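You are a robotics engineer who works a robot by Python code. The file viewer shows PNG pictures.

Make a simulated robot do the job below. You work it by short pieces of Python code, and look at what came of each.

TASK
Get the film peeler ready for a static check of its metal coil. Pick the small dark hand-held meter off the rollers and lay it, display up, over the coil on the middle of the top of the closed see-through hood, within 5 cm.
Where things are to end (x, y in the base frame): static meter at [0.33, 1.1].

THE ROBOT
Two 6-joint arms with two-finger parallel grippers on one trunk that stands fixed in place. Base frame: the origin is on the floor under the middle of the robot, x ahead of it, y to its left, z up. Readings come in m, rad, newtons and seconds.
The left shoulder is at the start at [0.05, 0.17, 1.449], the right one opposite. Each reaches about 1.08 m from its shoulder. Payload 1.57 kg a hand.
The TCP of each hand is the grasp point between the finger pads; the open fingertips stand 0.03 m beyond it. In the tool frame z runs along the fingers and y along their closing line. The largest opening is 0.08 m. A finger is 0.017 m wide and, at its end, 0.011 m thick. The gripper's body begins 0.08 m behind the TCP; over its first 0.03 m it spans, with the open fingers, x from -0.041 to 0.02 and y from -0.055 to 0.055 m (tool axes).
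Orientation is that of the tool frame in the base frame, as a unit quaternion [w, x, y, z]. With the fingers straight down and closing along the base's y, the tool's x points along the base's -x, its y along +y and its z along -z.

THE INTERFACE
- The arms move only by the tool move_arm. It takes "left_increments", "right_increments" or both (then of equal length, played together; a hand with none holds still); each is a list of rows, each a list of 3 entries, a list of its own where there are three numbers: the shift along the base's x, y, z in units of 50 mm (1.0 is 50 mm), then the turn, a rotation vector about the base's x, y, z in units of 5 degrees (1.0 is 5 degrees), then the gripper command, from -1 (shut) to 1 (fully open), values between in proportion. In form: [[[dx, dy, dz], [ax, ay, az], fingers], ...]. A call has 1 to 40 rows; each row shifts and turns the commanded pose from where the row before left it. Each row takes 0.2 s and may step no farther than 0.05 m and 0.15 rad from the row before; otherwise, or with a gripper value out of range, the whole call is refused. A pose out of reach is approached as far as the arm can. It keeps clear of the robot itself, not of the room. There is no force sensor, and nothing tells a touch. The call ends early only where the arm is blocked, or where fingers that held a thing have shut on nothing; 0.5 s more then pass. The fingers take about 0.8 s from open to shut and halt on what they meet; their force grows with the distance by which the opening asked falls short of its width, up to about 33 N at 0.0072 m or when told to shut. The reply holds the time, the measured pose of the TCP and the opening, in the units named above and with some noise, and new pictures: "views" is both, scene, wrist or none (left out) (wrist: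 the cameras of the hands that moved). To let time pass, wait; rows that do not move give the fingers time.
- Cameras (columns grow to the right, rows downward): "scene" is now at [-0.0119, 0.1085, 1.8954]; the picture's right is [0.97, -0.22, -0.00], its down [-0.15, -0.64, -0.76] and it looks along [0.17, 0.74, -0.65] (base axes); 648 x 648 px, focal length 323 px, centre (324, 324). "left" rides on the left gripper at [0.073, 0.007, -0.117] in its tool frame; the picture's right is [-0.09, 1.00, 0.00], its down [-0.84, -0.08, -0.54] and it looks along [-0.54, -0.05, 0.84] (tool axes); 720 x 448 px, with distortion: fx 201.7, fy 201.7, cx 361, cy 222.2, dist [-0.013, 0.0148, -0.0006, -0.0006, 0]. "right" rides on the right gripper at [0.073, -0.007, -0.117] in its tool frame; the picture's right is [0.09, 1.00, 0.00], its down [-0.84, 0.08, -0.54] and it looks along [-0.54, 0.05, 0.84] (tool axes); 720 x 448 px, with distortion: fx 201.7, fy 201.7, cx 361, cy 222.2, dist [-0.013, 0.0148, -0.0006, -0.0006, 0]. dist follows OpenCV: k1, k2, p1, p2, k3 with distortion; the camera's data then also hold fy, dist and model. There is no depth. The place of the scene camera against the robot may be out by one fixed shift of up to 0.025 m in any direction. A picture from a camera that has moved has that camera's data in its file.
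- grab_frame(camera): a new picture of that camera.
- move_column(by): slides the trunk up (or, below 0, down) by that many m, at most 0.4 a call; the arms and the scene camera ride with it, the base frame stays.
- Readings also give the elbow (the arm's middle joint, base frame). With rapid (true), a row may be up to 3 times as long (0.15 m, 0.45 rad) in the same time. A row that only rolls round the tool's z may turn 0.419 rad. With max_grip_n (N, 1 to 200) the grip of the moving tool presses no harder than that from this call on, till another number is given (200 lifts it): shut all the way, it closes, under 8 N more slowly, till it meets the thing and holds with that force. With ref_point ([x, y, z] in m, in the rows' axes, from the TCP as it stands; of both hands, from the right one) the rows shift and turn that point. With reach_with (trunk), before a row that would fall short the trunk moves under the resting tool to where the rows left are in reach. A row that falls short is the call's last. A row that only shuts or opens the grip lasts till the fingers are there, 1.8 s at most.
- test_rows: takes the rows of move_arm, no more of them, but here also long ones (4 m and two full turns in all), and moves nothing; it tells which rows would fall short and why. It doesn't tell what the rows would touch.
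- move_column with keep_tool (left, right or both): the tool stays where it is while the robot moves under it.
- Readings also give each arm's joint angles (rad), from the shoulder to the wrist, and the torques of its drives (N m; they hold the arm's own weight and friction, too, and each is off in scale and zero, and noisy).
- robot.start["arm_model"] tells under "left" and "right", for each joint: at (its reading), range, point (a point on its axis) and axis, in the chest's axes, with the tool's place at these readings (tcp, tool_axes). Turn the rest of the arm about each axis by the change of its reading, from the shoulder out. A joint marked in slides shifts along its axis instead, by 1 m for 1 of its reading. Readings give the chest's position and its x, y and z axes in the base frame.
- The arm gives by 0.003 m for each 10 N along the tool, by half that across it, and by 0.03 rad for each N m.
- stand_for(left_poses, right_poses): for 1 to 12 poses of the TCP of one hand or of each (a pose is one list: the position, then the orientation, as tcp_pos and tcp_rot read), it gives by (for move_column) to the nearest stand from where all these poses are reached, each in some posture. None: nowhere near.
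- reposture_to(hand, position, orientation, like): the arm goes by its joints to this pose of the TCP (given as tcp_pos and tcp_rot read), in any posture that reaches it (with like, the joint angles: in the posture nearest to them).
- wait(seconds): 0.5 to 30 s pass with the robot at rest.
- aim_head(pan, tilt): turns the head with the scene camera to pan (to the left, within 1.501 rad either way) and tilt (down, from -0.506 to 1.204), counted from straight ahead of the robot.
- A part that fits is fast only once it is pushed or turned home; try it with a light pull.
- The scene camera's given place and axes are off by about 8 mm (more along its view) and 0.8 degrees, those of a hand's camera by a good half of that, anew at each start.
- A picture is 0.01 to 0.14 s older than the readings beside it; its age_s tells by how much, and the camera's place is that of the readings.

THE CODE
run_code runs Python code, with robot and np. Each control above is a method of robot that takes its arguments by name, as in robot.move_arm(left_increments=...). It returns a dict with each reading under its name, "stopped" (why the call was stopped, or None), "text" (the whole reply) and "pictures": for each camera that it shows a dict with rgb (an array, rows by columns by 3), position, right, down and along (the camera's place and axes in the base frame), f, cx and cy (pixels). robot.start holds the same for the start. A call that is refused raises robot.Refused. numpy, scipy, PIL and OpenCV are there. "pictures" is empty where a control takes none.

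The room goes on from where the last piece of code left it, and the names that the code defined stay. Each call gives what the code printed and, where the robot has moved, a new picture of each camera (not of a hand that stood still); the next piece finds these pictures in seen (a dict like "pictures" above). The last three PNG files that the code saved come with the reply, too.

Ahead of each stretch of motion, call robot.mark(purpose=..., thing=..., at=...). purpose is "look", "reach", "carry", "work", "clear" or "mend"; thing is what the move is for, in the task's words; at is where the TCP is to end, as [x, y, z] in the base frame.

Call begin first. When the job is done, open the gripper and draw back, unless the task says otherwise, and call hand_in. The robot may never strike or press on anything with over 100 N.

Request:
begin()

```text
The code runs in /workdir/runs/start0.
time_s: 0.0
left_tcp_pos: [0.794, 0.1696, 1.2272]
left_tcp_rot: [-0.001, 0.0, 1.0, 0.0]
left_opening: 0.0801
left_joint angles: [0.0, 0.0, 0.152, 0.19, 0.0, -1.571, 0.0]
left_joint torques: [-0.02, 0.06, -0.45, -0.1, 0.0, -0.03, -0.01]
left_elbow: [0.6902, 0.1696, 1.4493]
right_tcp_pos: [0.7927, -0.1707, 1.2275]
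right_tcp_rot: [-0.002, 0.001, 1.0, 0.0]
right_opening: 0.0799
right_joint angles: [0.0, 0.0, 0.152, 0.188, 0.0, -1.571, 0.0]
right_joint torques: [0.06, 0.02, -0.12, -0.03, 0.0, -0.04, 0.0]
right_elbow: [0.6925, -0.1697, 1.45]
trunk travel left (down, up): [-0.954, 0.016]
chest position: [0.0034, -0.0004, 1.4498]
chest axes: [[1.0, 0.0, -0.0018], [0.0, 1.0, 0.0], [0.0018, 0.0, 1.0]]
head pan, tilt: [1.347, 0.712]
at 0 s; pictures: scene, right, left
```

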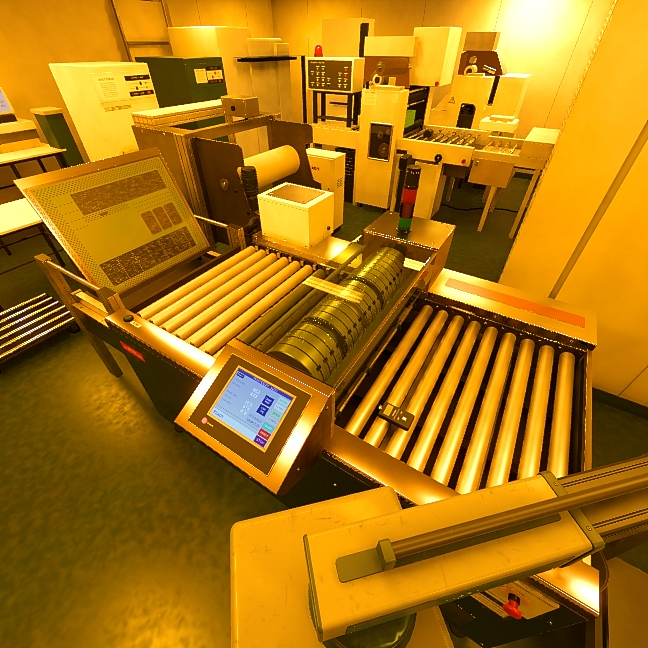

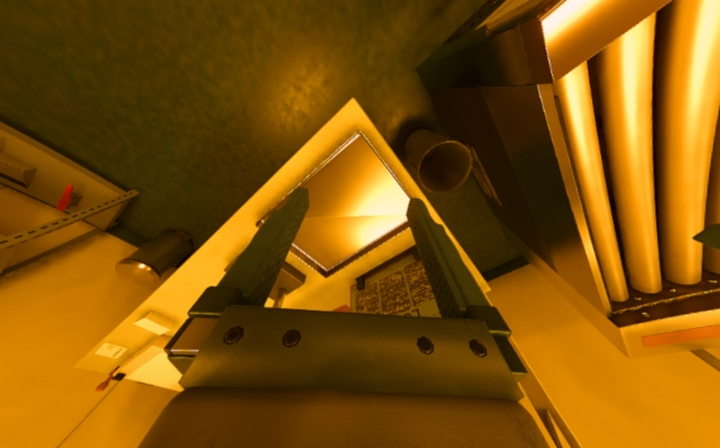

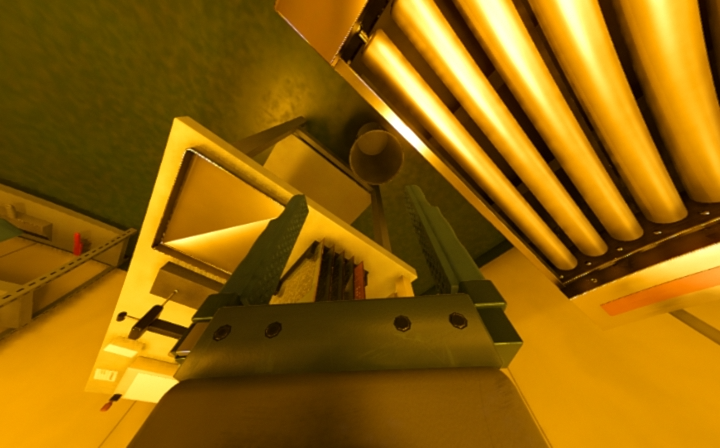

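```python
from PIL import Image
import json
s=robot.start
for k,v in s.items():
    if k not in('pictures','text'): print(k, v)
for c,p in s['pictures'].items():
    print(c,{k:(v if k!='rgb' else v.shape) for k,v in p.items()})
im=Image.fromarray(s['pictures']['scene']['rgb'])
im.crop((340,370,460,470)).resize((960,800),Image.BICUBIC).save('a.png')
im.crop((220,200,480,460)).resize((1040,1040),Image.BICUBIC).save('b.png')
im.resize((1296,1296),Image.BICUBIC).save('c.png')
```

```text
stopped None
time_s 0.0
left_tcp_pos [0.794, 0.1696, 1.2272]
left_tcp_rot [-0.001, 0.0, 1.0, 0.0]
left_opening 0.0801
left_joint angles [0.0, 0.0, 0.152, 0.19, 0.0, -1.571, 0.0]
left_joint torques [-0.02, 0.06, -0.45, -0.1, 0.0, -0.03, -0.01]
left_elbow [0.6902, 0.1696, 1.4493]
right_tcp_pos [0.7927, -0.1707, 1.2275]
right_tcp_rot [-0.002, 0.001, 1.0, 0.0]
right_opening 0.0799
right_joint angles [0.0, 0.0, 0.152, 0.188, 0.0, -1.571, 0.0]
right_joint torques [0.06, 0.02, -0.12, -0.03, 0.0, -0.04, 0.0]
right_elbow [0.6925, -0.1697, 1.45]
trunk travel left (down, up) [-0.954, 0.016]
chest position [0.0034, -0.0004, 1.4498]
chest axes [[1.0, 0.0, -0.0018], [0.0, 1.0, 0.0], [0.0018, 0.0, 1.0]]
head pan, tilt [1.347, 0.712]
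arm_model {'left': {'at': [0.0, 0.0, 0.15184, 0.18972, 0.0, -1.5701, 0.0], 'range': [[-1.8675, 1.8675], [0.0, 0.0], [0.0, 0.24435], [0.0, 0.24435], [-2.86234, 2.86234], [-2.00713, 2.00713], [-3.00197, 3.00197]], 'point': [[0.0476, 0.17, -0.1092], [0.0474, 0.17, 0.0008], [0.4792, 0.17, 0.0016], [0.6889, 0.17, 0.0019], [0.6889, 0.17, 0.0019], [0.7889, 0.17, 0.0021], [0.789, 0.17, -0.0629]], 'axis': [[-0.0018, 0.0, 1.0], [0.0, 0.0, 0.0], [1.0, 0.0, 0.0018], [1.0, 0.0, 0.0018], [-1.0, 0.0, -0.0018], [0.0, -1.0, -0.0001], [-0.0025, -0.0001, 1.0]], 'slides': [False, False, True, True, False, False, False], 'tcp': [0.7894, 0.17, -0.2179], 'tool_axes': [[-1.0, 0.0, -0.0025], [0.0, 1.0, 0.0001], [0.0025, 0.0001, -1.0]]}, 'right': {'at': [0.0, 0.00017, 0.15254, 0.18884, 0.0, -1.5701, 0.0], 'range': [[-1.8675, 1.8675], [0.0, 0.0], [0.0, 0.24435], [0.0, 0.24435], [-2.86234, 2.86234], [-2.00713, 2.00713], [-3.00197, 3.00197]], 'point': [[0.0476, -0.17, -0.1092], [0.0474, -0.17, 0.0008], [0.48, -0.17, 0.0016], [0.6889, -0.17, 0.0019], [0.6889, -0.17, 0.0019], [0.7889, -0.17, 0.0021], [0.7891, -0.17, -0.0629]], 'axis': [[0.0018, 0.0, -1.0], [0.0, 0.0, 0.0], [1.0, 0.0, 0.0018], [1.0, 0.0, 0.0018], [1.0, 0.0, 0.0018], [0.0, -1.0, 0.0001], [0.0025, -0.0001, -1.0]], 'slides': [False, False, True, True, False, False, False], 'tcp': [0.7894, -0.17, -0.2179], 'tool_axes': [[-1.0, 0.0, -0.0025], [0.0, 1.0, -0.0001], [0.0025, -0.0001, -1.0]]}}
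scene {'position': array([-0.0119,  0.1085,  1.8954]), 'right': array([ 0.975 , -0.2222, -0.0017]), 'down': array([-0.1465, -0.6371, -0.7567]), 'along': array([ 0.167 ,  0.738 , -0.6538]), 'f': 323.2, 'cx': 324.0, 'cy': 324.0, 'age_s': 0.125, 'rgb': (648, 648, 3)}
right {'position': array([ 0.7211, -0.1775,  1.3437]), 'right': array([-9.150e-02,  9.959e-01, -1.000e-04]), 'down': array([0.8378, 0.077 , 0.5406]), 'along': array([ 0.5383,  0.0494, -0.8412]), 'f': 201.7, 'cx': 361.0, 'cy': 222.2, 'fy': 201.7, 'dist': array([-0.013 ,  0.0148, -0.0006, -0.0006,  0.    ]), 'model': 'radial', 'age_s': 0.116, 'rgb': (448, 720, 3)}
left {'position': array([0.7213, 0.1768, 1.3437]), 'right': array([ 0.0935,  0.9957, -0.001 ]), 'down': array([ 0.8362, -0.078 ,  0.5429]), 'along': array([ 0.5404, -0.0516, -0.8399]), 'f': 201.7, 'cx': 361.0, 'cy': 222.2, 'fy': 201.7, 'dist': array([-0.013 ,  0.0148, -0.0006, -0.0006,  0.    ]), 'model': 'radial', 'age_s': 0.116, 'rgb': (448, 720, 3)}
at 0 s; pictures: a.png, b.png, c.png
```

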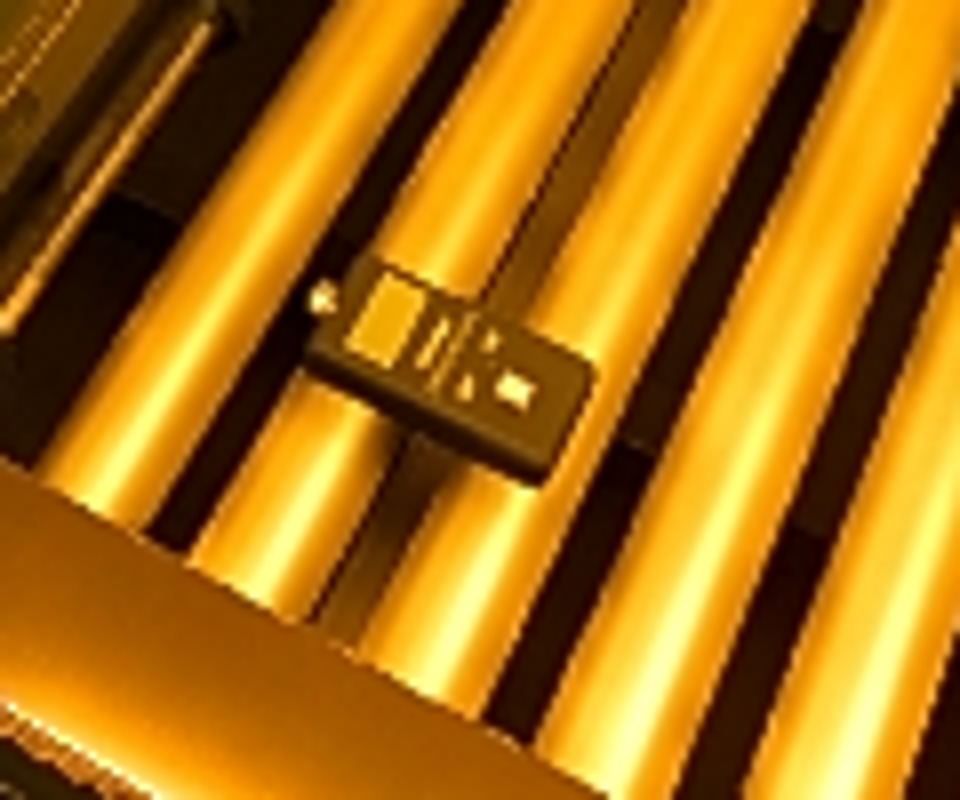

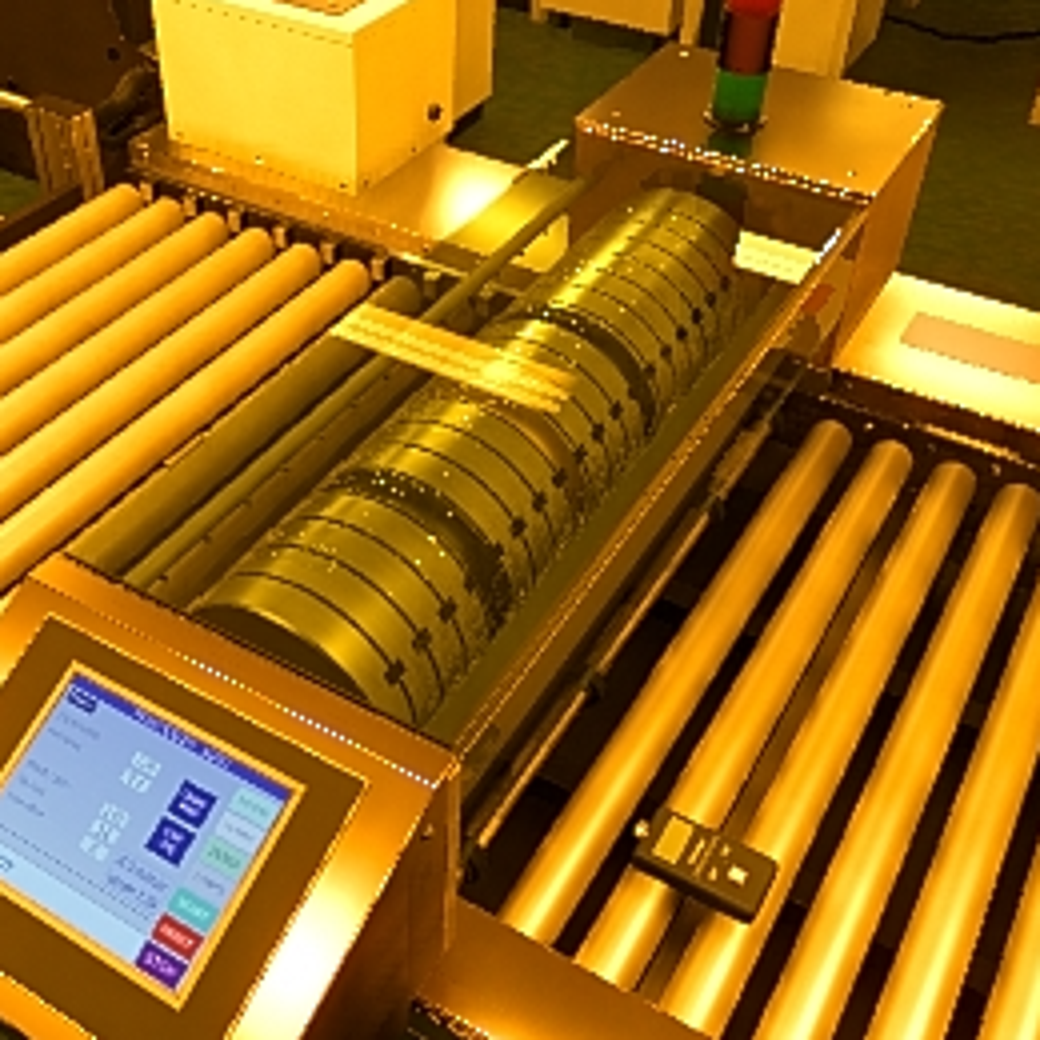

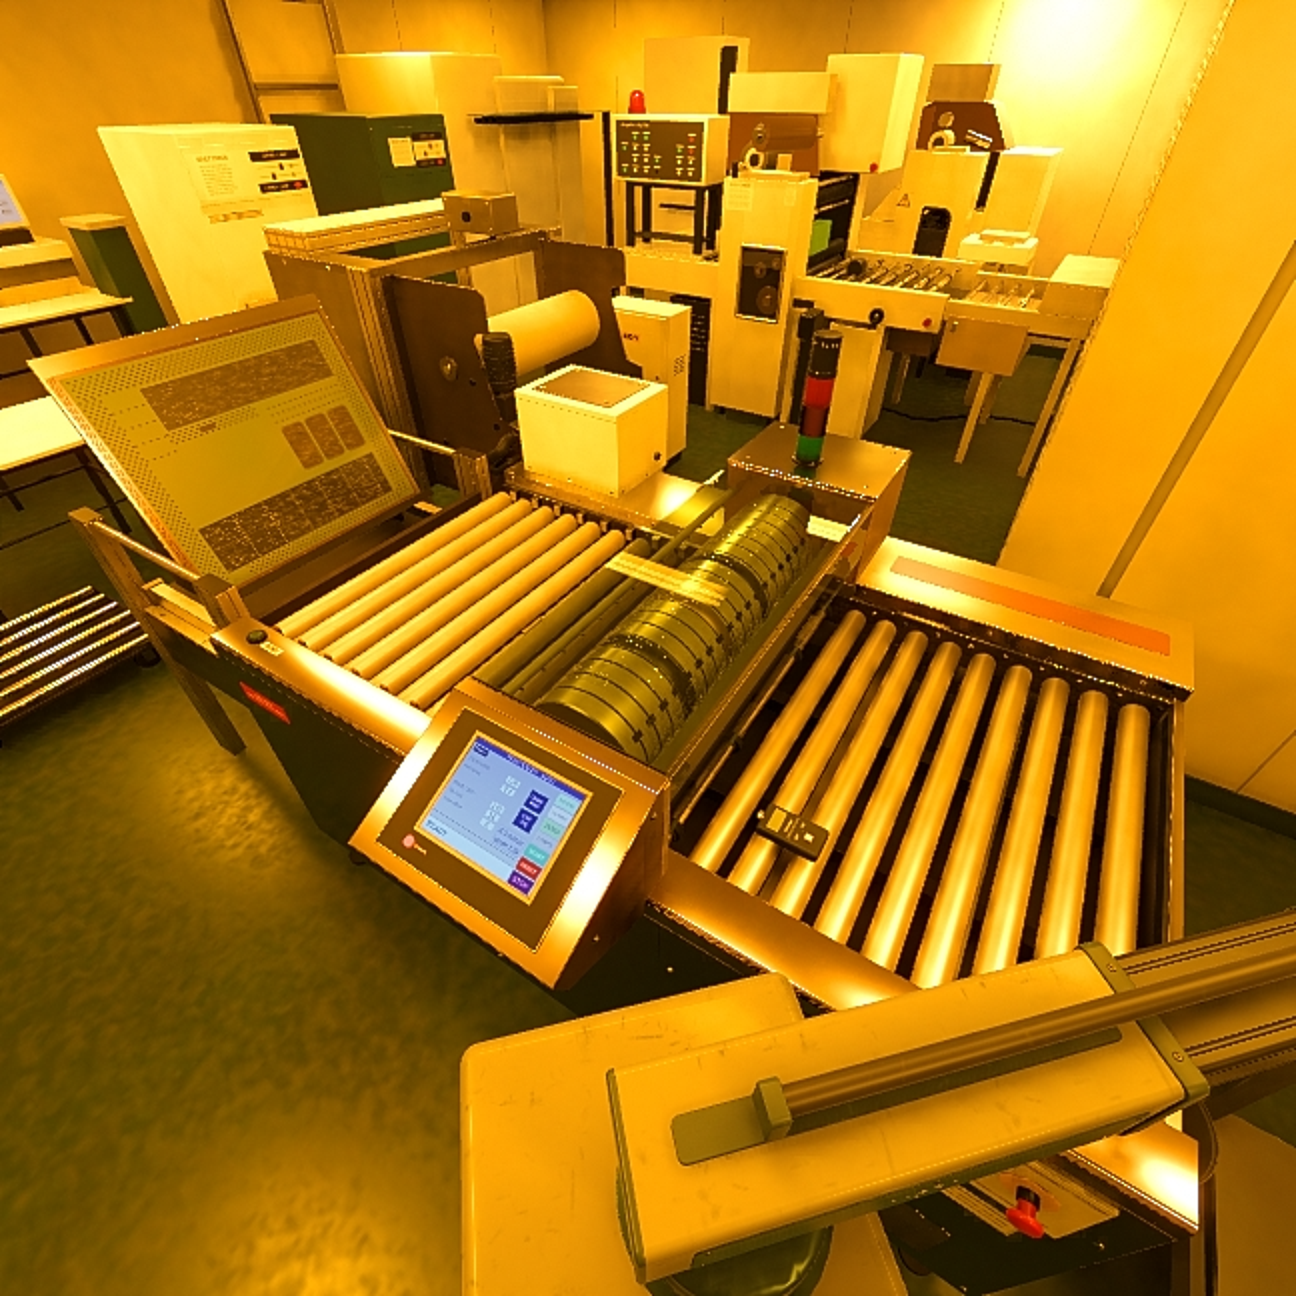

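```python
import cv2
from scipy.spatial.transform import Rotation as Rot
P0=s['pictures']
def ray(p,u,v):
    if 'dist' in p:
        K=np.array([[p['f'],0,p['cx']],[0,p['fy'],p['cy']],[0,0,1]])
        x,y=cv2.undistortPointsIter(np.array([[[u,v]]],float),K,np.array(p['dist']),None,None,(3,100,1e-9))[0,0]
    else:
        x,y=(u-p['cx'])/p['f'],(v-p['cy'])/p['f']
    d=x*np.array(p['right'])+y*np.array(p['down'])+np.array(p['along'])
    return np.array(p['position']),d/np.linalg.norm(d)
def onz(p,u,v,z):
    o,d=ray(p,u,v); return o+d*(z-o[2])/d[2]
def proj(p,X):
    X=np.array(X,float)-p['position']
    x,y,z=X@p['right'],X@p['down'],X@p['along']
    x/=z;y/=z
    if 'dist' in p:
        k1,k2,p1,p2,k3=p['dist'];r2=x*x+y*y
        f=1+k1*r2+k2*r2*r2+k3*r2**3
        x,y=x*f+2*p1*x*y+p2*(r2+2*x*x),y*f+p1*(r2+2*y*y)+2*p2*x*y
    return np.array([p['cx']+p['f']*x,p['cy']+p['f']*y])
def tri(obs):
    A=np.zeros((3,3));b=np.zeros(3);rs=[]
    for p,u,v in obs:
        o,d=ray(p,u,v);M=np.eye(3)-np.outer(d,d);A+=M;b+=M@o;rs.append((o,M))
    X=np.linalg.solve(A,b)
    return X,[round(float(np.linalg.norm(M@(X-o))),4) for o,M in rs]
from PIL import ImageDraw
def crop(p,box,sc,name,gamma=1,grid=10):
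    a=p['rgb'].astype(float)/255
    a=(a**gamma*255).astype(np.uint8)
    im=Image.fromarray(a).crop(box).resize(((box[2]-box[0])*sc,(box[3]-box[1])*sc),Image.BICUBIC)
    d=ImageDraw.Draw(im)
    for x in range((box[0]//grid+1)*grid,box[2],grid):
        X=(x-box[0]+.5)*sc; d.line([X,0,X,8],fill=(0,255,255)); d.text((X+2,8),str(x),fill=(0,255,255))
    for y in range((box[1]//grid+1)*grid,box[3],grid):
        Y=(y-box[1]+.5)*sc; d.line([0,Y,8,Y],fill=(0,255,255)); d.text((10,Y-4),str(y),fill=(0,255,255))
    im.save(name); return im
crop(P0['scene'],(460,280,620,400),7,'a.png',0.8)
crop(P0['left'],(520,160,720,350),5,'b.png',0.8)
crop(P0['right'],(560,230,720,380),6,'c.png',0.8)
```

```text
at 0 s; pictures: a.png, b.png, c.png
```

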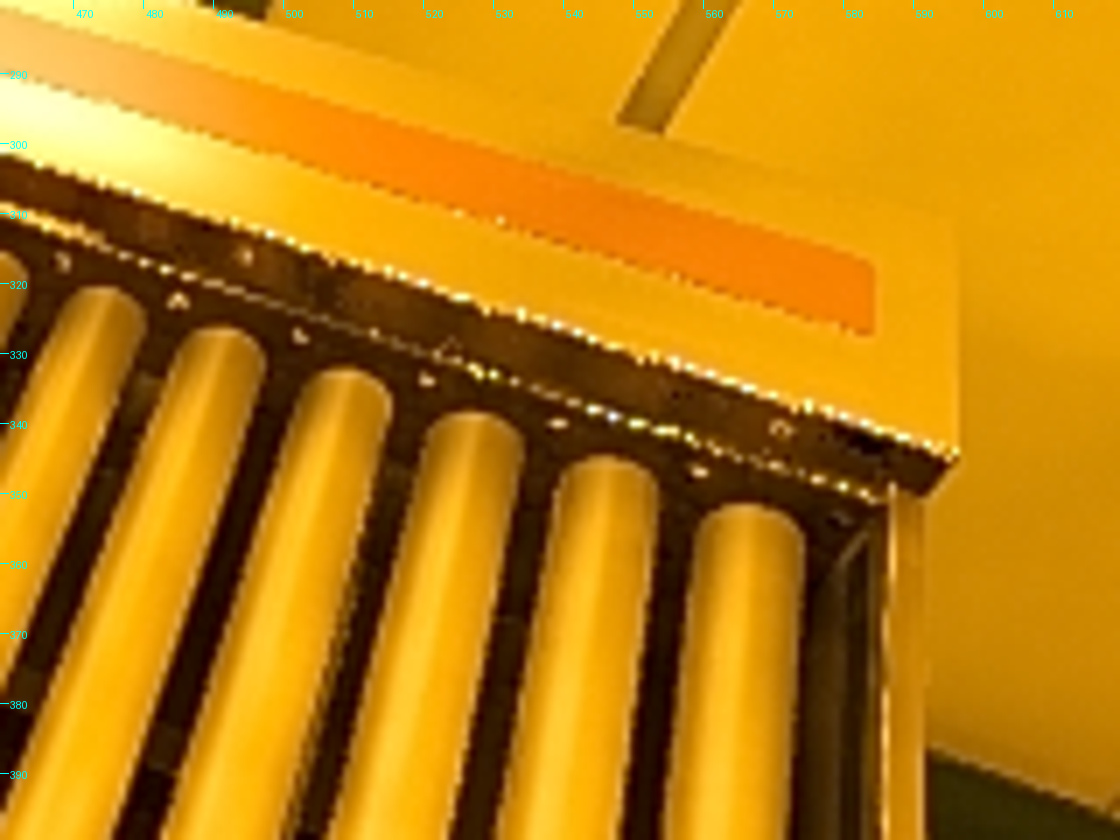

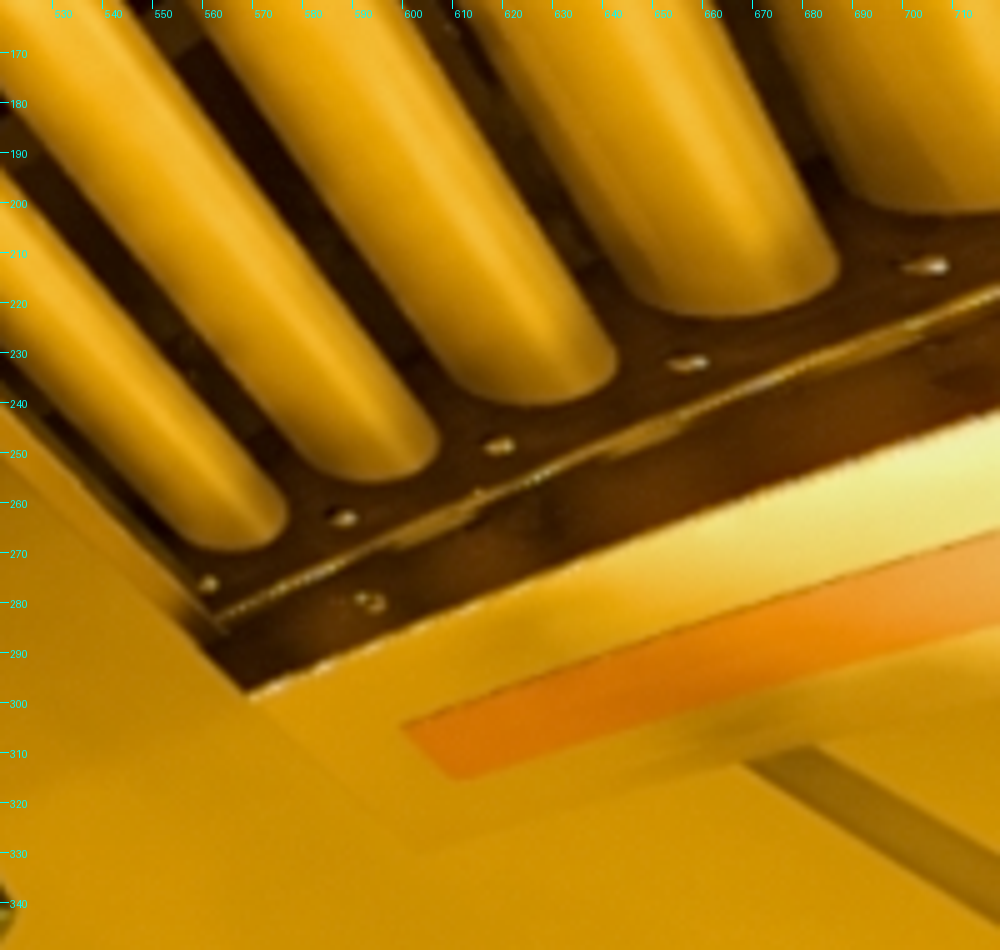

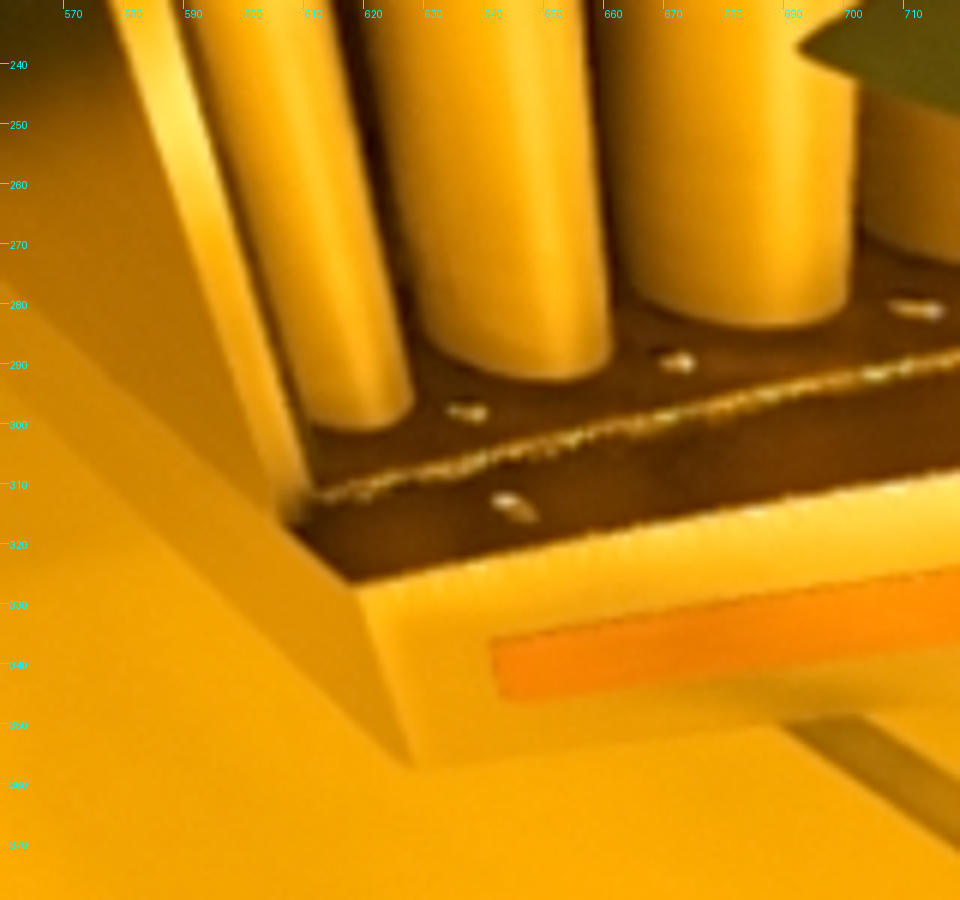

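```python
S,L,Rr=P0['scene'],P0['left'],P0['right']
def px(box,sc,x,y): return (box[0]+x/sc-.5, box[1]+y/sc-.5)
fs=lambda x,y:(S,)+px((460,280),7,x,y)
fl=lambda x,y:(L,)+px((520,160),5,x,y)
fr=lambda x,y:(Rr,)+px((560,230),6,x,y)
F={'corner':[fs(958,458),fl(247,697),fr(355,588)],
'lab1':[fs(873,336),fl(402,727),fr(490,643)],
'lab2':[fs(875,264),fl(457,781),fr(503,703)],
'scr1':[fs(699,470),fl(344,517),fr(469,411)],
'scr2':[fs(558,423),fl(499,445),fr(679,361)],
'scr3':[fs(427,380),fl(688,362),fr(918,309)],
'roll1':[fs(752,503),fl(250,545),fr(375,428)],
'roll2':[fs(610,456),fl(400,478),fr(570,378)],
}
for k,o in F.items(): print(k,tri(o),tri(o[:2])[0],tri(o[1:])[0])
for z in (0.85,0.9,0.95,1.0): print(z,onz(S,397,416,z))
for z in (1.0,1.05,1.1,1.15,1.2): print(z,proj(S,[.33,1.1,z]),[onz(S,*px((220,200),4,*q),z).round(3) for q in [(57,555),(455,755),(868,203),(578,122)]])
```

```text
corner (array([1.35803761, 0.81580486, 0.91721386]), [0.0068, 0.0074, 0.0051]) [1.38127116 0.83159068 0.89894372] [1.33345997 0.78086345 0.93698462]
lab1 (array([1.39553311, 0.92184413, 0.91934678]), [0.0057, 0.0052, 0.005]) [1.41018459 0.93311575 0.90711898] [1.37547401 0.89145734 0.93490101]
lab2 (array([1.45915999, 0.98478539, 0.91893009]), [0.0064, 0.0043, 0.0046]) [1.46904933 0.99279475 0.91026703] [1.44378643 0.96104385 0.93116241]
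scr1 (array([1.27172788, 0.89259773, 0.84981353]), [0.0031, 0.0053, 0.0048]) [1.28552527 0.90412526 0.83582934] [1.25238216 0.85943744 0.86872107]
scr2 (array([1.21250753, 0.95057315, 0.85084257]), [0.0031, 0.0062, 0.0055]) [1.2259425  0.96326391 0.83619877] [1.18990407 0.90491579 0.87516354]
scr3 (array([1.15386245, 1.00668503, 0.85222818]), [0.0024, 0.0049, 0.0055]) [1.16068451 1.01467478 0.84241933] [1.13711094 0.96597535 0.872848  ]
roll1 (array([1.30175325, 0.86531729, 0.84023539]), [0.009, 0.0126, 0.0097]) [1.3421999  0.8964887  0.80260288] [1.25880094 0.79634903 0.88197515]
roll2 (array([1.24057397, 0.92315593, 0.84280412]), [0.0082, 0.0108, 0.009]) [1.26871878 0.94791191 0.81417881] [1.20384774 0.85303894 0.88299642]
0.85 [0.40347747 0.71735978 0.85      ]
0.9 [0.38361056 0.68823888 0.9       ]
0.95 [0.36374364 0.65911798 0.95      ]
1.0 [0.34387672 0.62999708 1.        ]
1.0 [350.94359799 323.00662054] [array([-0.158,  1.115,  1.   ]), array([0.173, 0.782, 1.   ]), array([0.991, 1.607, 1.   ]), array([0.67 , 1.957, 1.   ])]
1.05 [351.5796654  313.86736026] [array([-0.149,  1.059,  1.05 ]), array([0.162, 0.744, 1.05 ]), array([0.935, 1.523, 1.05 ]), array([0.632, 1.854, 1.05 ])]
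1.1 [352.24750565 304.27157575] [array([-0.141,  1.003,  1.1  ]), array([0.152, 0.707, 1.1  ]), array([0.879, 1.439, 1.1  ]), array([0.594, 1.751, 1.1  ])]
1.15 [352.94956038 294.18418437] [array([-0.133,  0.946,  1.15 ]), array([0.142, 0.669, 1.15 ]), array([0.823, 1.356, 1.15 ]), array([0.555, 1.647, 1.15 ])]
1.2 [353.68852802 283.56641425] [array([-0.125,  0.89 ,  1.2  ]), array([0.131, 0.632, 1.2  ]), array([0.767, 1.272, 1.2  ]), array([0.517, 1.544, 1.2  ])]
at 0 s; pictures: none, as the robot has not moved
```

```python
crop(P0['right'],(200,60,560,330),3,'a.png',0.7,20)
crop(P0['left'],(80,80,440,350),3,'b.png',0.7,20)
print(tri([(Rr,353,97.5),(L,176,117)]))
print(tri([(Rr,358,131),(L,188,148)]))
print(tri([(Rr,326,277),(L,153,246)]),tri([(Rr,258,222),(L,153,246)]))
def toolR(lean_dir,theta,cam_top):
    a=np.radians(lean_dir);t=np.radians(theta)
    h=np.array([np.cos(a),np.sin(a),0]);z=h*np.sin(t)+np.array([0,0,-np.cos(t)])
    y=np.array([-np.sin(a),np.cos(a),0])*(-1 if cam_top else 1)
    return Rot.from_matrix(np.c_[np.cross(y,z),y,z])
def q(R): x=R.as_quat(); return [x[3],x[0],x[1],x[2]]
def fromq(w): return Rot.from_quat([w[1],w[2],w[3],w[0]])
for ct in (False,True):
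    print(robot.stand_for(left_poses=[[.39,.70,.875]+q(toolR(135,30,ct))])['text'])
    for ld in (45,73,90,105):
        print(ct,ld,robot.stand_for(left_poses=[[.33,1.1,1.2]+q(toolR(ld,30,ct))])['text'])
print(robot.test_rows(left_increments=[[[0,0,-1],[0,0,0],1]]*6)['text'])
```

```text
(array([ 0.73000215, -0.19188353,  0.89424095]), [0.0001, 0.0001])
(array([ 0.78332646, -0.1775658 ,  0.92338305]), [0.0002, 0.0002])
(array([ 0.93024819, -0.19989941,  1.10839404]), [0.0381, 0.0381]) (array([ 1.01278653, -0.40626959,  0.92582374]), [0.0012, 0.0012])
by: None
False 45 by: None
False 73 by: None
False 90 by: None
False 105 by: None
by: None
True 45 by: None
True 73 by: None
True 90 by: None
True 105 by: None
left hand would fall short: row 1, 2, 3, 4, 5, 6 (row 1: the arm can't take that pose from this posture; short by 0.049 m and 0.0 rad; the last pose is in reach with the trunk moved by -0.3 m; with reach_with the robot looks for a place from which the rows are in reach)
at 0 s; pictures: scene, a.png, b.png
```

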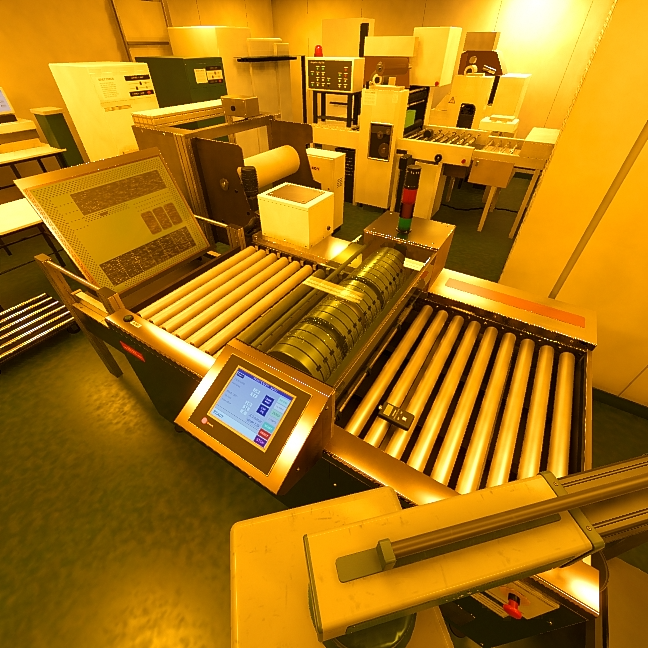

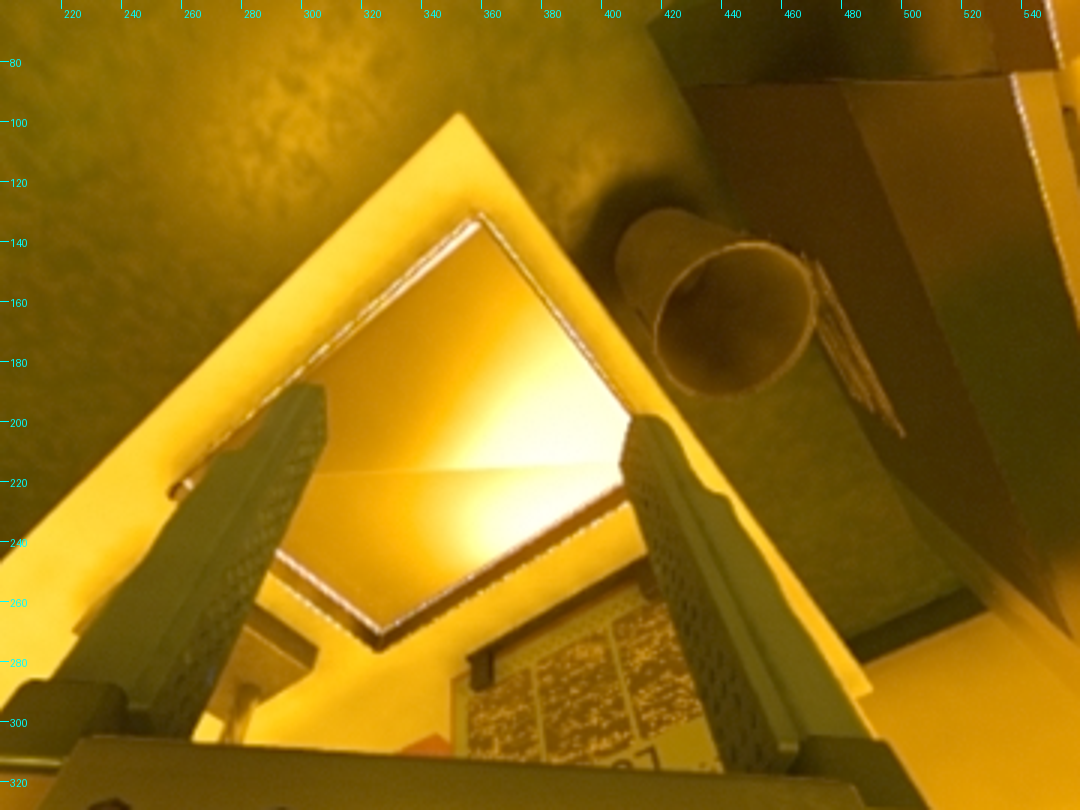

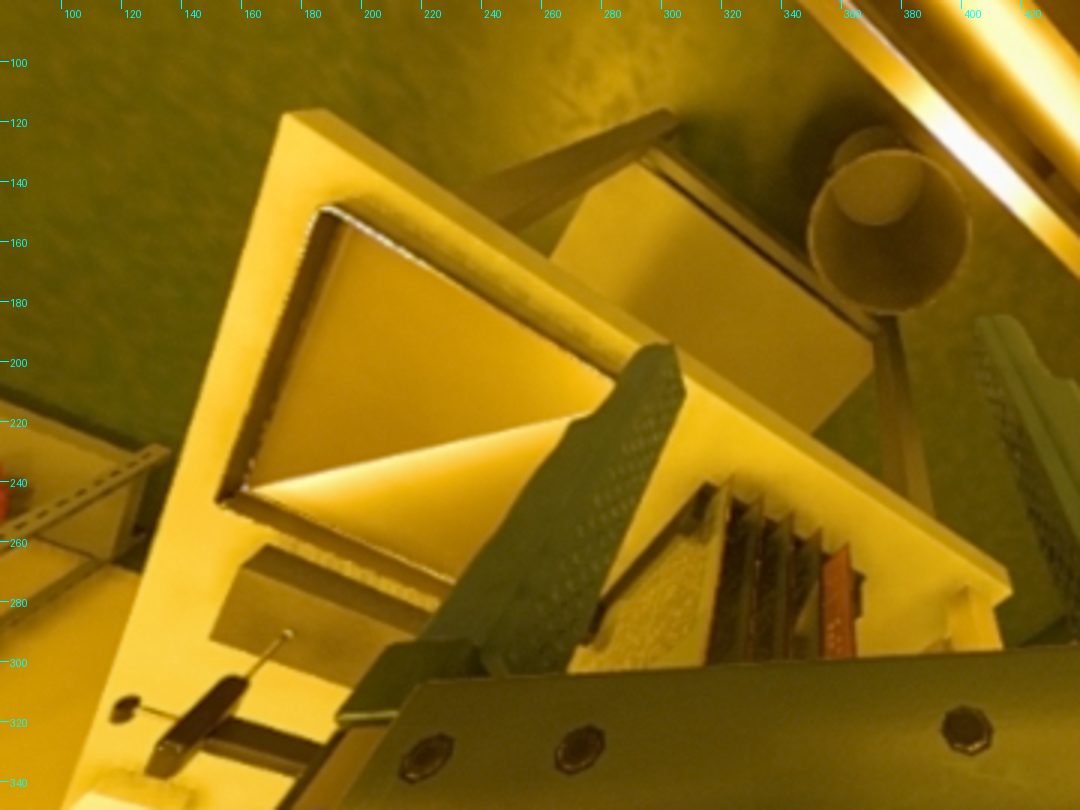

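```python
for z in (0.87,0.9):
    C=np.array([onz(S,*px((340,370),8,*c),z) for c in [(365,250),(602,358),(548,472),(306,345)]])
    print(C.round(3),C.mean(0),[ (round(np.linalg.norm(C[i]-C[i-1]),3), round(np.degrees(np.arctan2(*(C[i]-C[i-1])[1::-1])),1)) for i in range(4)])
LT=0.22
def rows_from(poses,g):
    out=[]
    for i in range(1,len(poses)):
        (p0,R0),(p1,R1)=poses[i-1],poses[i]
        out.append([((p1-p0)/.05).tolist(),(np.degrees((R1*R0.inv()).as_rotvec())/5).tolist(),float(g if np.isscalar(g) else g[i-1])])
    return out
def ease(n,k=3):
    w=np.array([min(1,(i+.6)/k,(n-i-.4)/k) for i in range(n)]);return np.r_[0,np.cumsum(w)/w.sum()]
def path(p0,ld0,th0,xy1,ld1,th1,n,k=3):
    p0=np.array(p0,float);zw=p0[2]+LT*np.cos(np.radians(th0));P=[]
    for t in ease(n,k):
        th=th0+(th1-th0)*t;ld=ld0+(ld1-ld0)*t
        xy=p0[:2]+(np.array(xy1)-p0[:2])*t
        P.append((np.r_[xy,zw-LT*np.cos(np.radians(th))],toolR(ld,th,True)))
    return P
print(q(toolR(180,0,True)))
A=path(s['left_tcp_pos'],180,0,[.395,.690],135,30,18)
B=path(A[-1][0],135,30,[.33,1.09],100,30,14)
rr=[[[-0.21*d/.05,0,0],[0,0,0],1] for d in np.diff(ease(18))]
print(robot.test_rows(left_increments=rows_from(A,1),right_increments=rr)['text'])
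print(robot.test_rows(left_increments=rows_from(A+B[1:],1))['text'])
print(A[-1][0],B[-1][0])
for z in (0.3,0.5,1.2,1.3,1.35): print(z,onz(S,232,525,z),onz(S,392,487,z))
print(onz(S,598,612,.89),onz(S,278,493,1.0),onz(S,325,450,.89))
```

```text
[[0.377 0.778 0.87 ]
 [0.462 0.698 0.87 ]
 [0.414 0.649 0.87 ]
 [0.332 0.735 0.87 ]] [0.39622369 0.715216   0.87      ] [(np.float64(0.063), np.float64(43.7)), (np.float64(0.116), np.float64(-43.6)), (np.float64(0.068), np.float64(-134.7)), (np.float64(0.118), np.float64(133.7))]
[[0.366 0.759 0.9  ]
 [0.448 0.681 0.9  ]
 [0.401 0.634 0.9  ]
 [0.322 0.717 0.9  ]] [0.38428327 0.69746538 0.9       ] [(np.float64(0.061), np.float64(43.7)), (np.float64(0.113), np.float64(-43.6)), (np.float64(0.066), np.float64(-134.7)), (np.float64(0.115), np.float64(133.7))]
[np.float64(0.0), np.float64(6.123233995736766e-17), np.float64(1.0), np.float64(0.0)]
every row is in reach
every row is in reach
[0.395      0.69       1.25667441] [0.33       1.09       1.25667441]
0.3 [-0.29813815  0.6834477   0.3       ] [0.447491   0.67831176 0.3       ]
0.5 [-0.26225522  0.61137202  0.5       ] [0.38990156 0.60687992 0.5       ]
1.2 [-0.13666496  0.35910714  1.2       ] [0.1883385  0.35686849 1.2       ]
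1.3 [-0.11872349  0.3230693   1.3       ] [0.15954378 0.32115258 1.3       ]
1.35 [-0.10975276  0.30505038  1.35      ] [0.14514642 0.30329462 1.35      ]
[0.64073279 0.09482181 0.89      ] [-0.05318065  0.48099221  1.        ] [0.1077379  0.62660217 0.89      ]
at 0 s; pictures: scene
```

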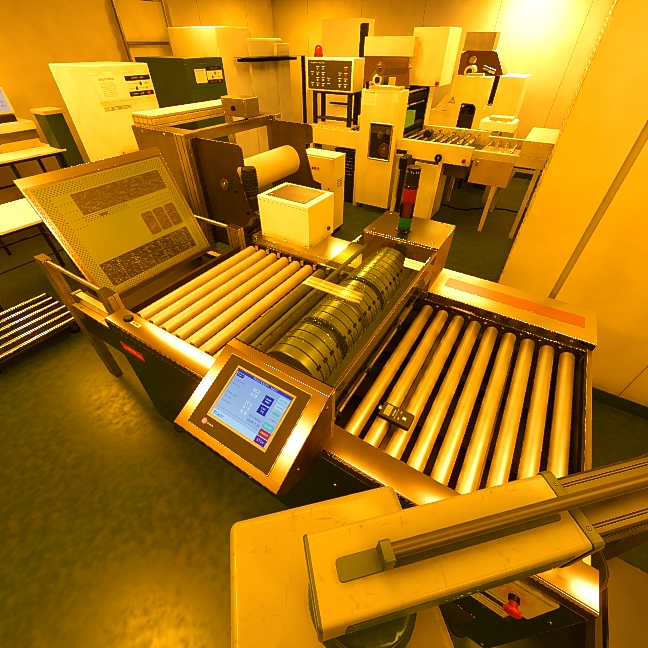

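```python
robot.mark(purpose="reach",thing="static meter",at=[0.395,0.69,0.89])
r=robot.move_arm(left_increments=rows_from(A,1),right_increments=rr,views="both")
print(r['text']);R1=r;P1=r['pictures']
crop(P1['left'],(280,160,440,290),7,'a.png',0.7,10)
crop(P1['left'],(0,0,720,448),2,'b.png',0.7,40)
```

```text
time_s: 4.7
left_tcp_pos: [0.3943, 0.6877, 1.258]
left_tcp_rot: [-0.241, 0.369, 0.892, 0.098]
left_opening: 0.0801
left_joint angles: [0.806, 0.0, 0.089, 0.12, -0.525, -1.562, -1.587]
left_joint torques: [-0.33, 0.1, -0.32, 0.09, -0.54, -0.04, 0.02]
left_elbow: [0.4027, 0.5399, 1.4498]
right_tcp_pos: [0.5829, -0.1676, 1.2289]
right_tcp_rot: [-0.002, 0.001, 1.0, 0.0]
right_opening: 0.0799
right_joint angles: [0.0, 0.0, 0.051, 0.084, 0.0, -1.573, 0.0]
right_joint torques: [0.3, 0.03, -0.31, 0.03, 0.0, -0.02, 0.0]
right_elbow: [0.4835, -0.1715, 1.4499]
left joints allow a turn about the tool's z of: [1.396, -4.538]
right joints allow a turn about the tool's z of: [2.967, -2.967]
trunk travel left (down, up): [-0.954, 0.016]
chest position: [0.0017, 0.0011, 1.4474]
chest axes: [[1.0, 0.0, -0.001], [0.0, 1.0, -0.0007], [0.001, 0.0007, 1.0]]
head pan, tilt: [1.347, 0.712]
at 5 s; pictures: scene, right, left, a.png, b.png
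```

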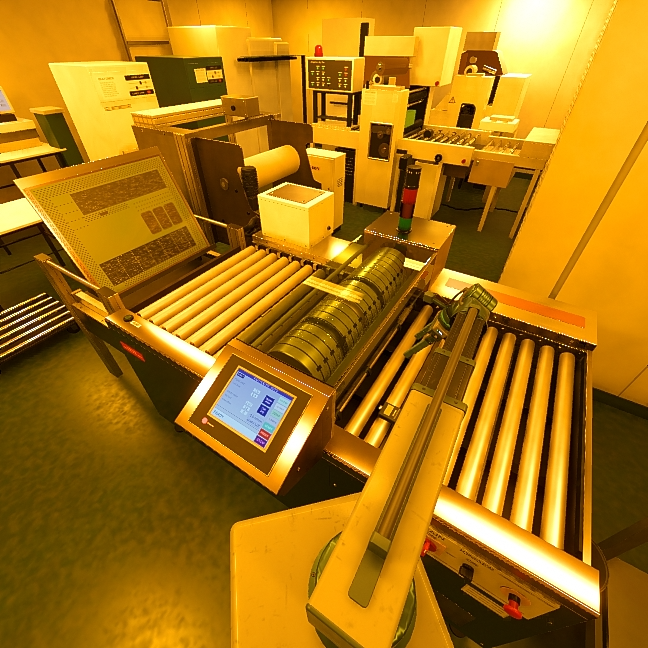

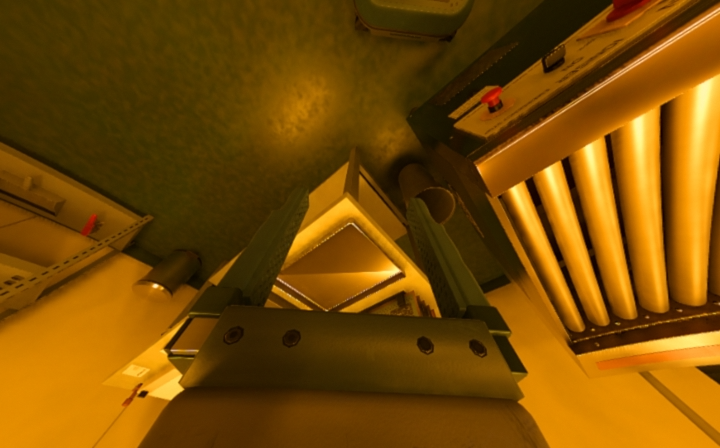

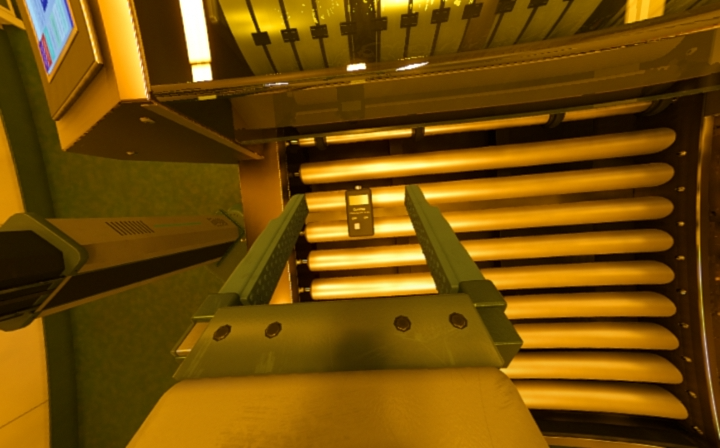

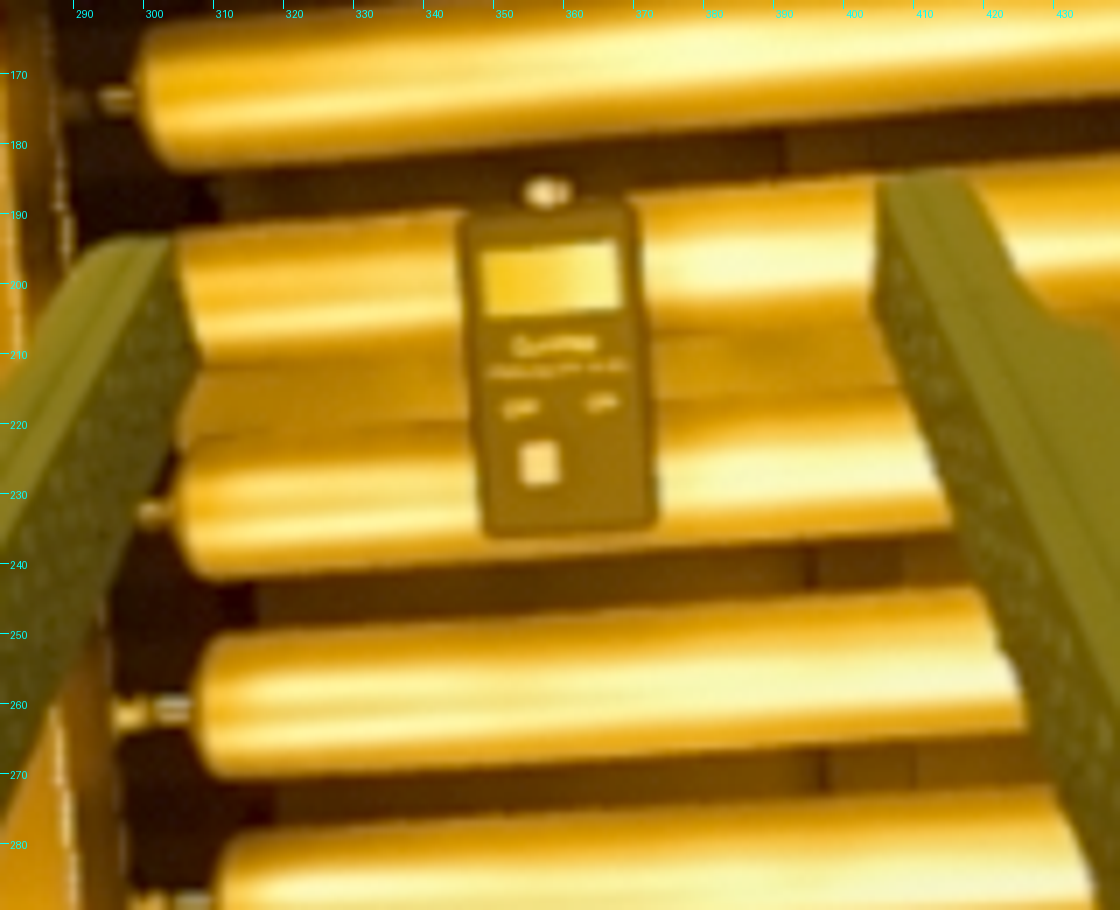

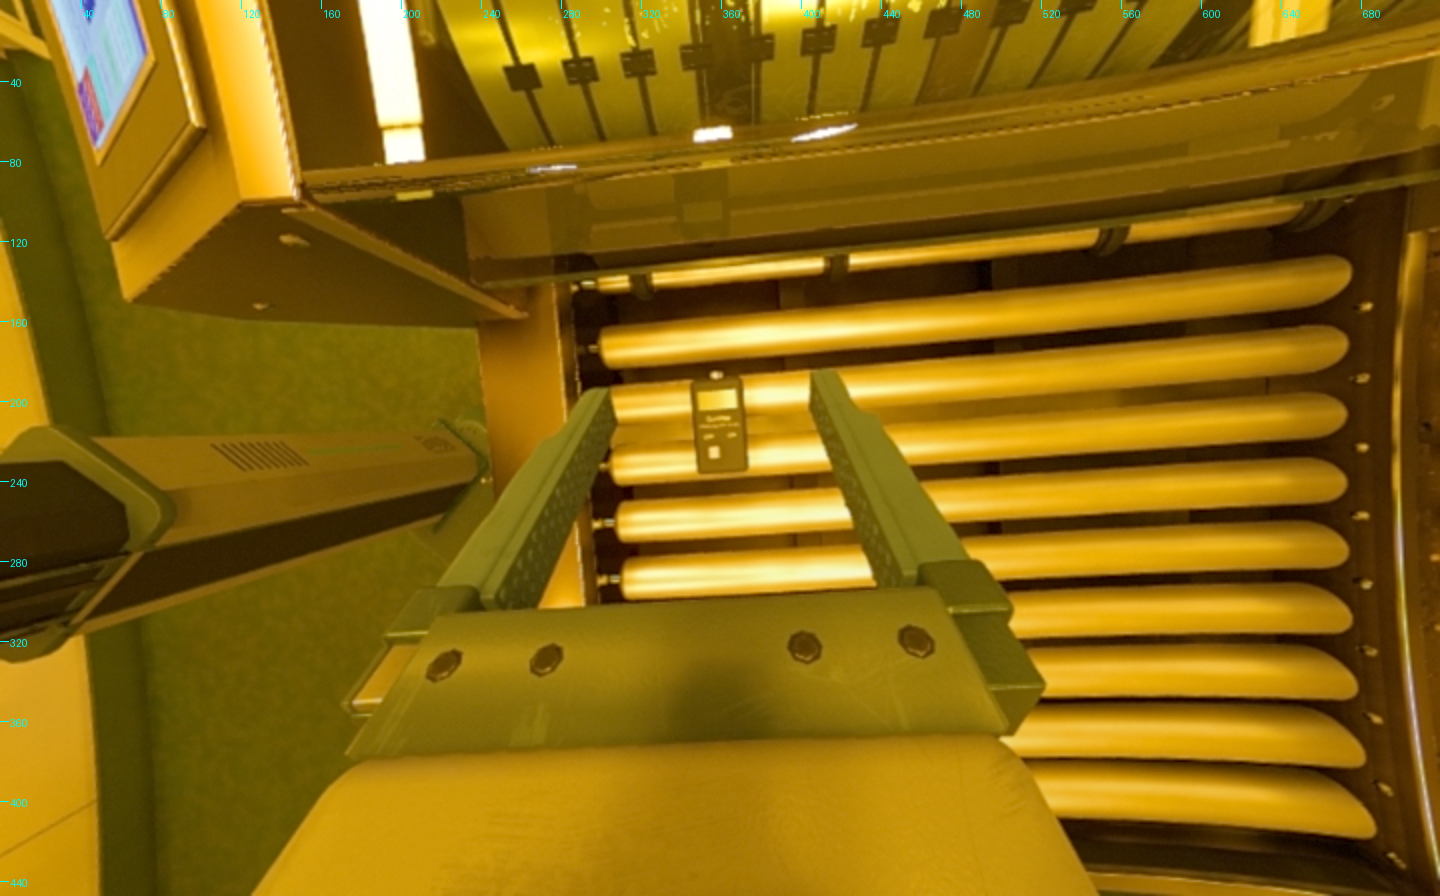

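```python
L1,S1,Rr1=P1['left'],P1['scene'],P1['right']
print({k:v for k,v in L1.items() if k!='rgb'})
a=lambda x,y:(L1,)+px((280,160),7,x,y)
b=lambda x,y:(S,)+px((340,370),8,x,y)
for n,o in {'btn':[a(540,464),b(516,389)],'disp':[a(551,279),b(387,317)],'knob':[a(547,192),b(322,297)]}.items(): print(n,tri(o))
for z in (.88,):
    C=np.array([onz(*a(*c),z) for c in [(458,210),(637,196),(660,527),(481,540)]])
    print(C.round(3),C.mean(0),[ (round(np.linalg.norm(C[i]-C[i-1]),3), round(np.degrees(np.arctan2(*(C[i]-C[i-1])[1::-1])),1)) for i in range(4)])
print('panel corner',tri([(L1,150,99),(S,)+px((220,200),4,457,757)]))
print('panel corner2',tri([(L1,120.5,100),(S,)+px((220,200),4,438,787)]))
print('estop',tri([(S1,511,608),(Rr1,490,95)]))
print('rail corner',tri([(S1,599,613),(Rr1,476,163)]))
Rt=fromq(R1['left_tcp_rot'])
for sg in (1,-1):
    X=np.array(R1['left_tcp_pos'])+Rt.apply([0,sg*.04,.03]);print(X,proj(L1,X),proj(S1,X))
crop(S1,(380,270,510,380),8,'a.png',0.7,10)
crop(S1,(300,440,620,648),4,'b.png',0.7,20)
```

```text
{'position': array([0.3968, 0.6963, 1.3958]), 'right': array([ 0.7591,  0.6492, -0.0479]), 'down': array([ 0.651 , -0.7574,  0.051 ]), 'along': array([-0.0031, -0.0698, -0.9976]), 'f': 201.7, 'cx': 361.0, 'cy': 222.2, 'fy': 201.7, 'dist': array([-0.013 ,  0.0148, -0.0006, -0.0006,  0.    ]), 'model': 'radial', 'age_s': 0.131}
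btn (array([0.39112018, 0.65271867, 0.93643136]), [0.0024, 0.0024])
disp (array([0.35368313, 0.70151065, 0.93035241]), [0.0032, 0.0032])
knob (array([0.33288461, 0.72303093, 0.92114279]), [0.0035, 0.0035])
[[0.31  0.697 0.88 ]
 [0.356 0.743 0.88 ]
 [0.441 0.657 0.88 ]
 [0.394 0.61  0.88 ]] [0.37537127 0.67680081 0.88      ] [(np.float64(0.121), np.float64(134.3)), (np.float64(0.065), np.float64(44.7)), (np.float64(0.121), np.float64(-45.3)), (np.float64(0.066), np.float64(-135.0))]
panel corner (array([0.1375093 , 0.63740781, 1.18391028]), [0.0041, 0.0041])
panel corner2 (array([0.11830146, 0.61618722, 1.18550088]), [0.003, 0.003])
estop (array([0.49563088, 0.14486334, 0.7648726 ]), [0.01, 0.01])
rail corner (array([0.62392262, 0.09047956, 0.90580543]), [0.0069, 0.0069])
[0.41180126 0.72661897 1.23194199] [409.60720331 195.26576957] [417.57656029 339.68844932]
[0.35533103 0.6699528  1.23218419] [311.26070021 203.41385872] [407.76553919 356.29028878]
at 5 s; pictures: a.png, b.png
```

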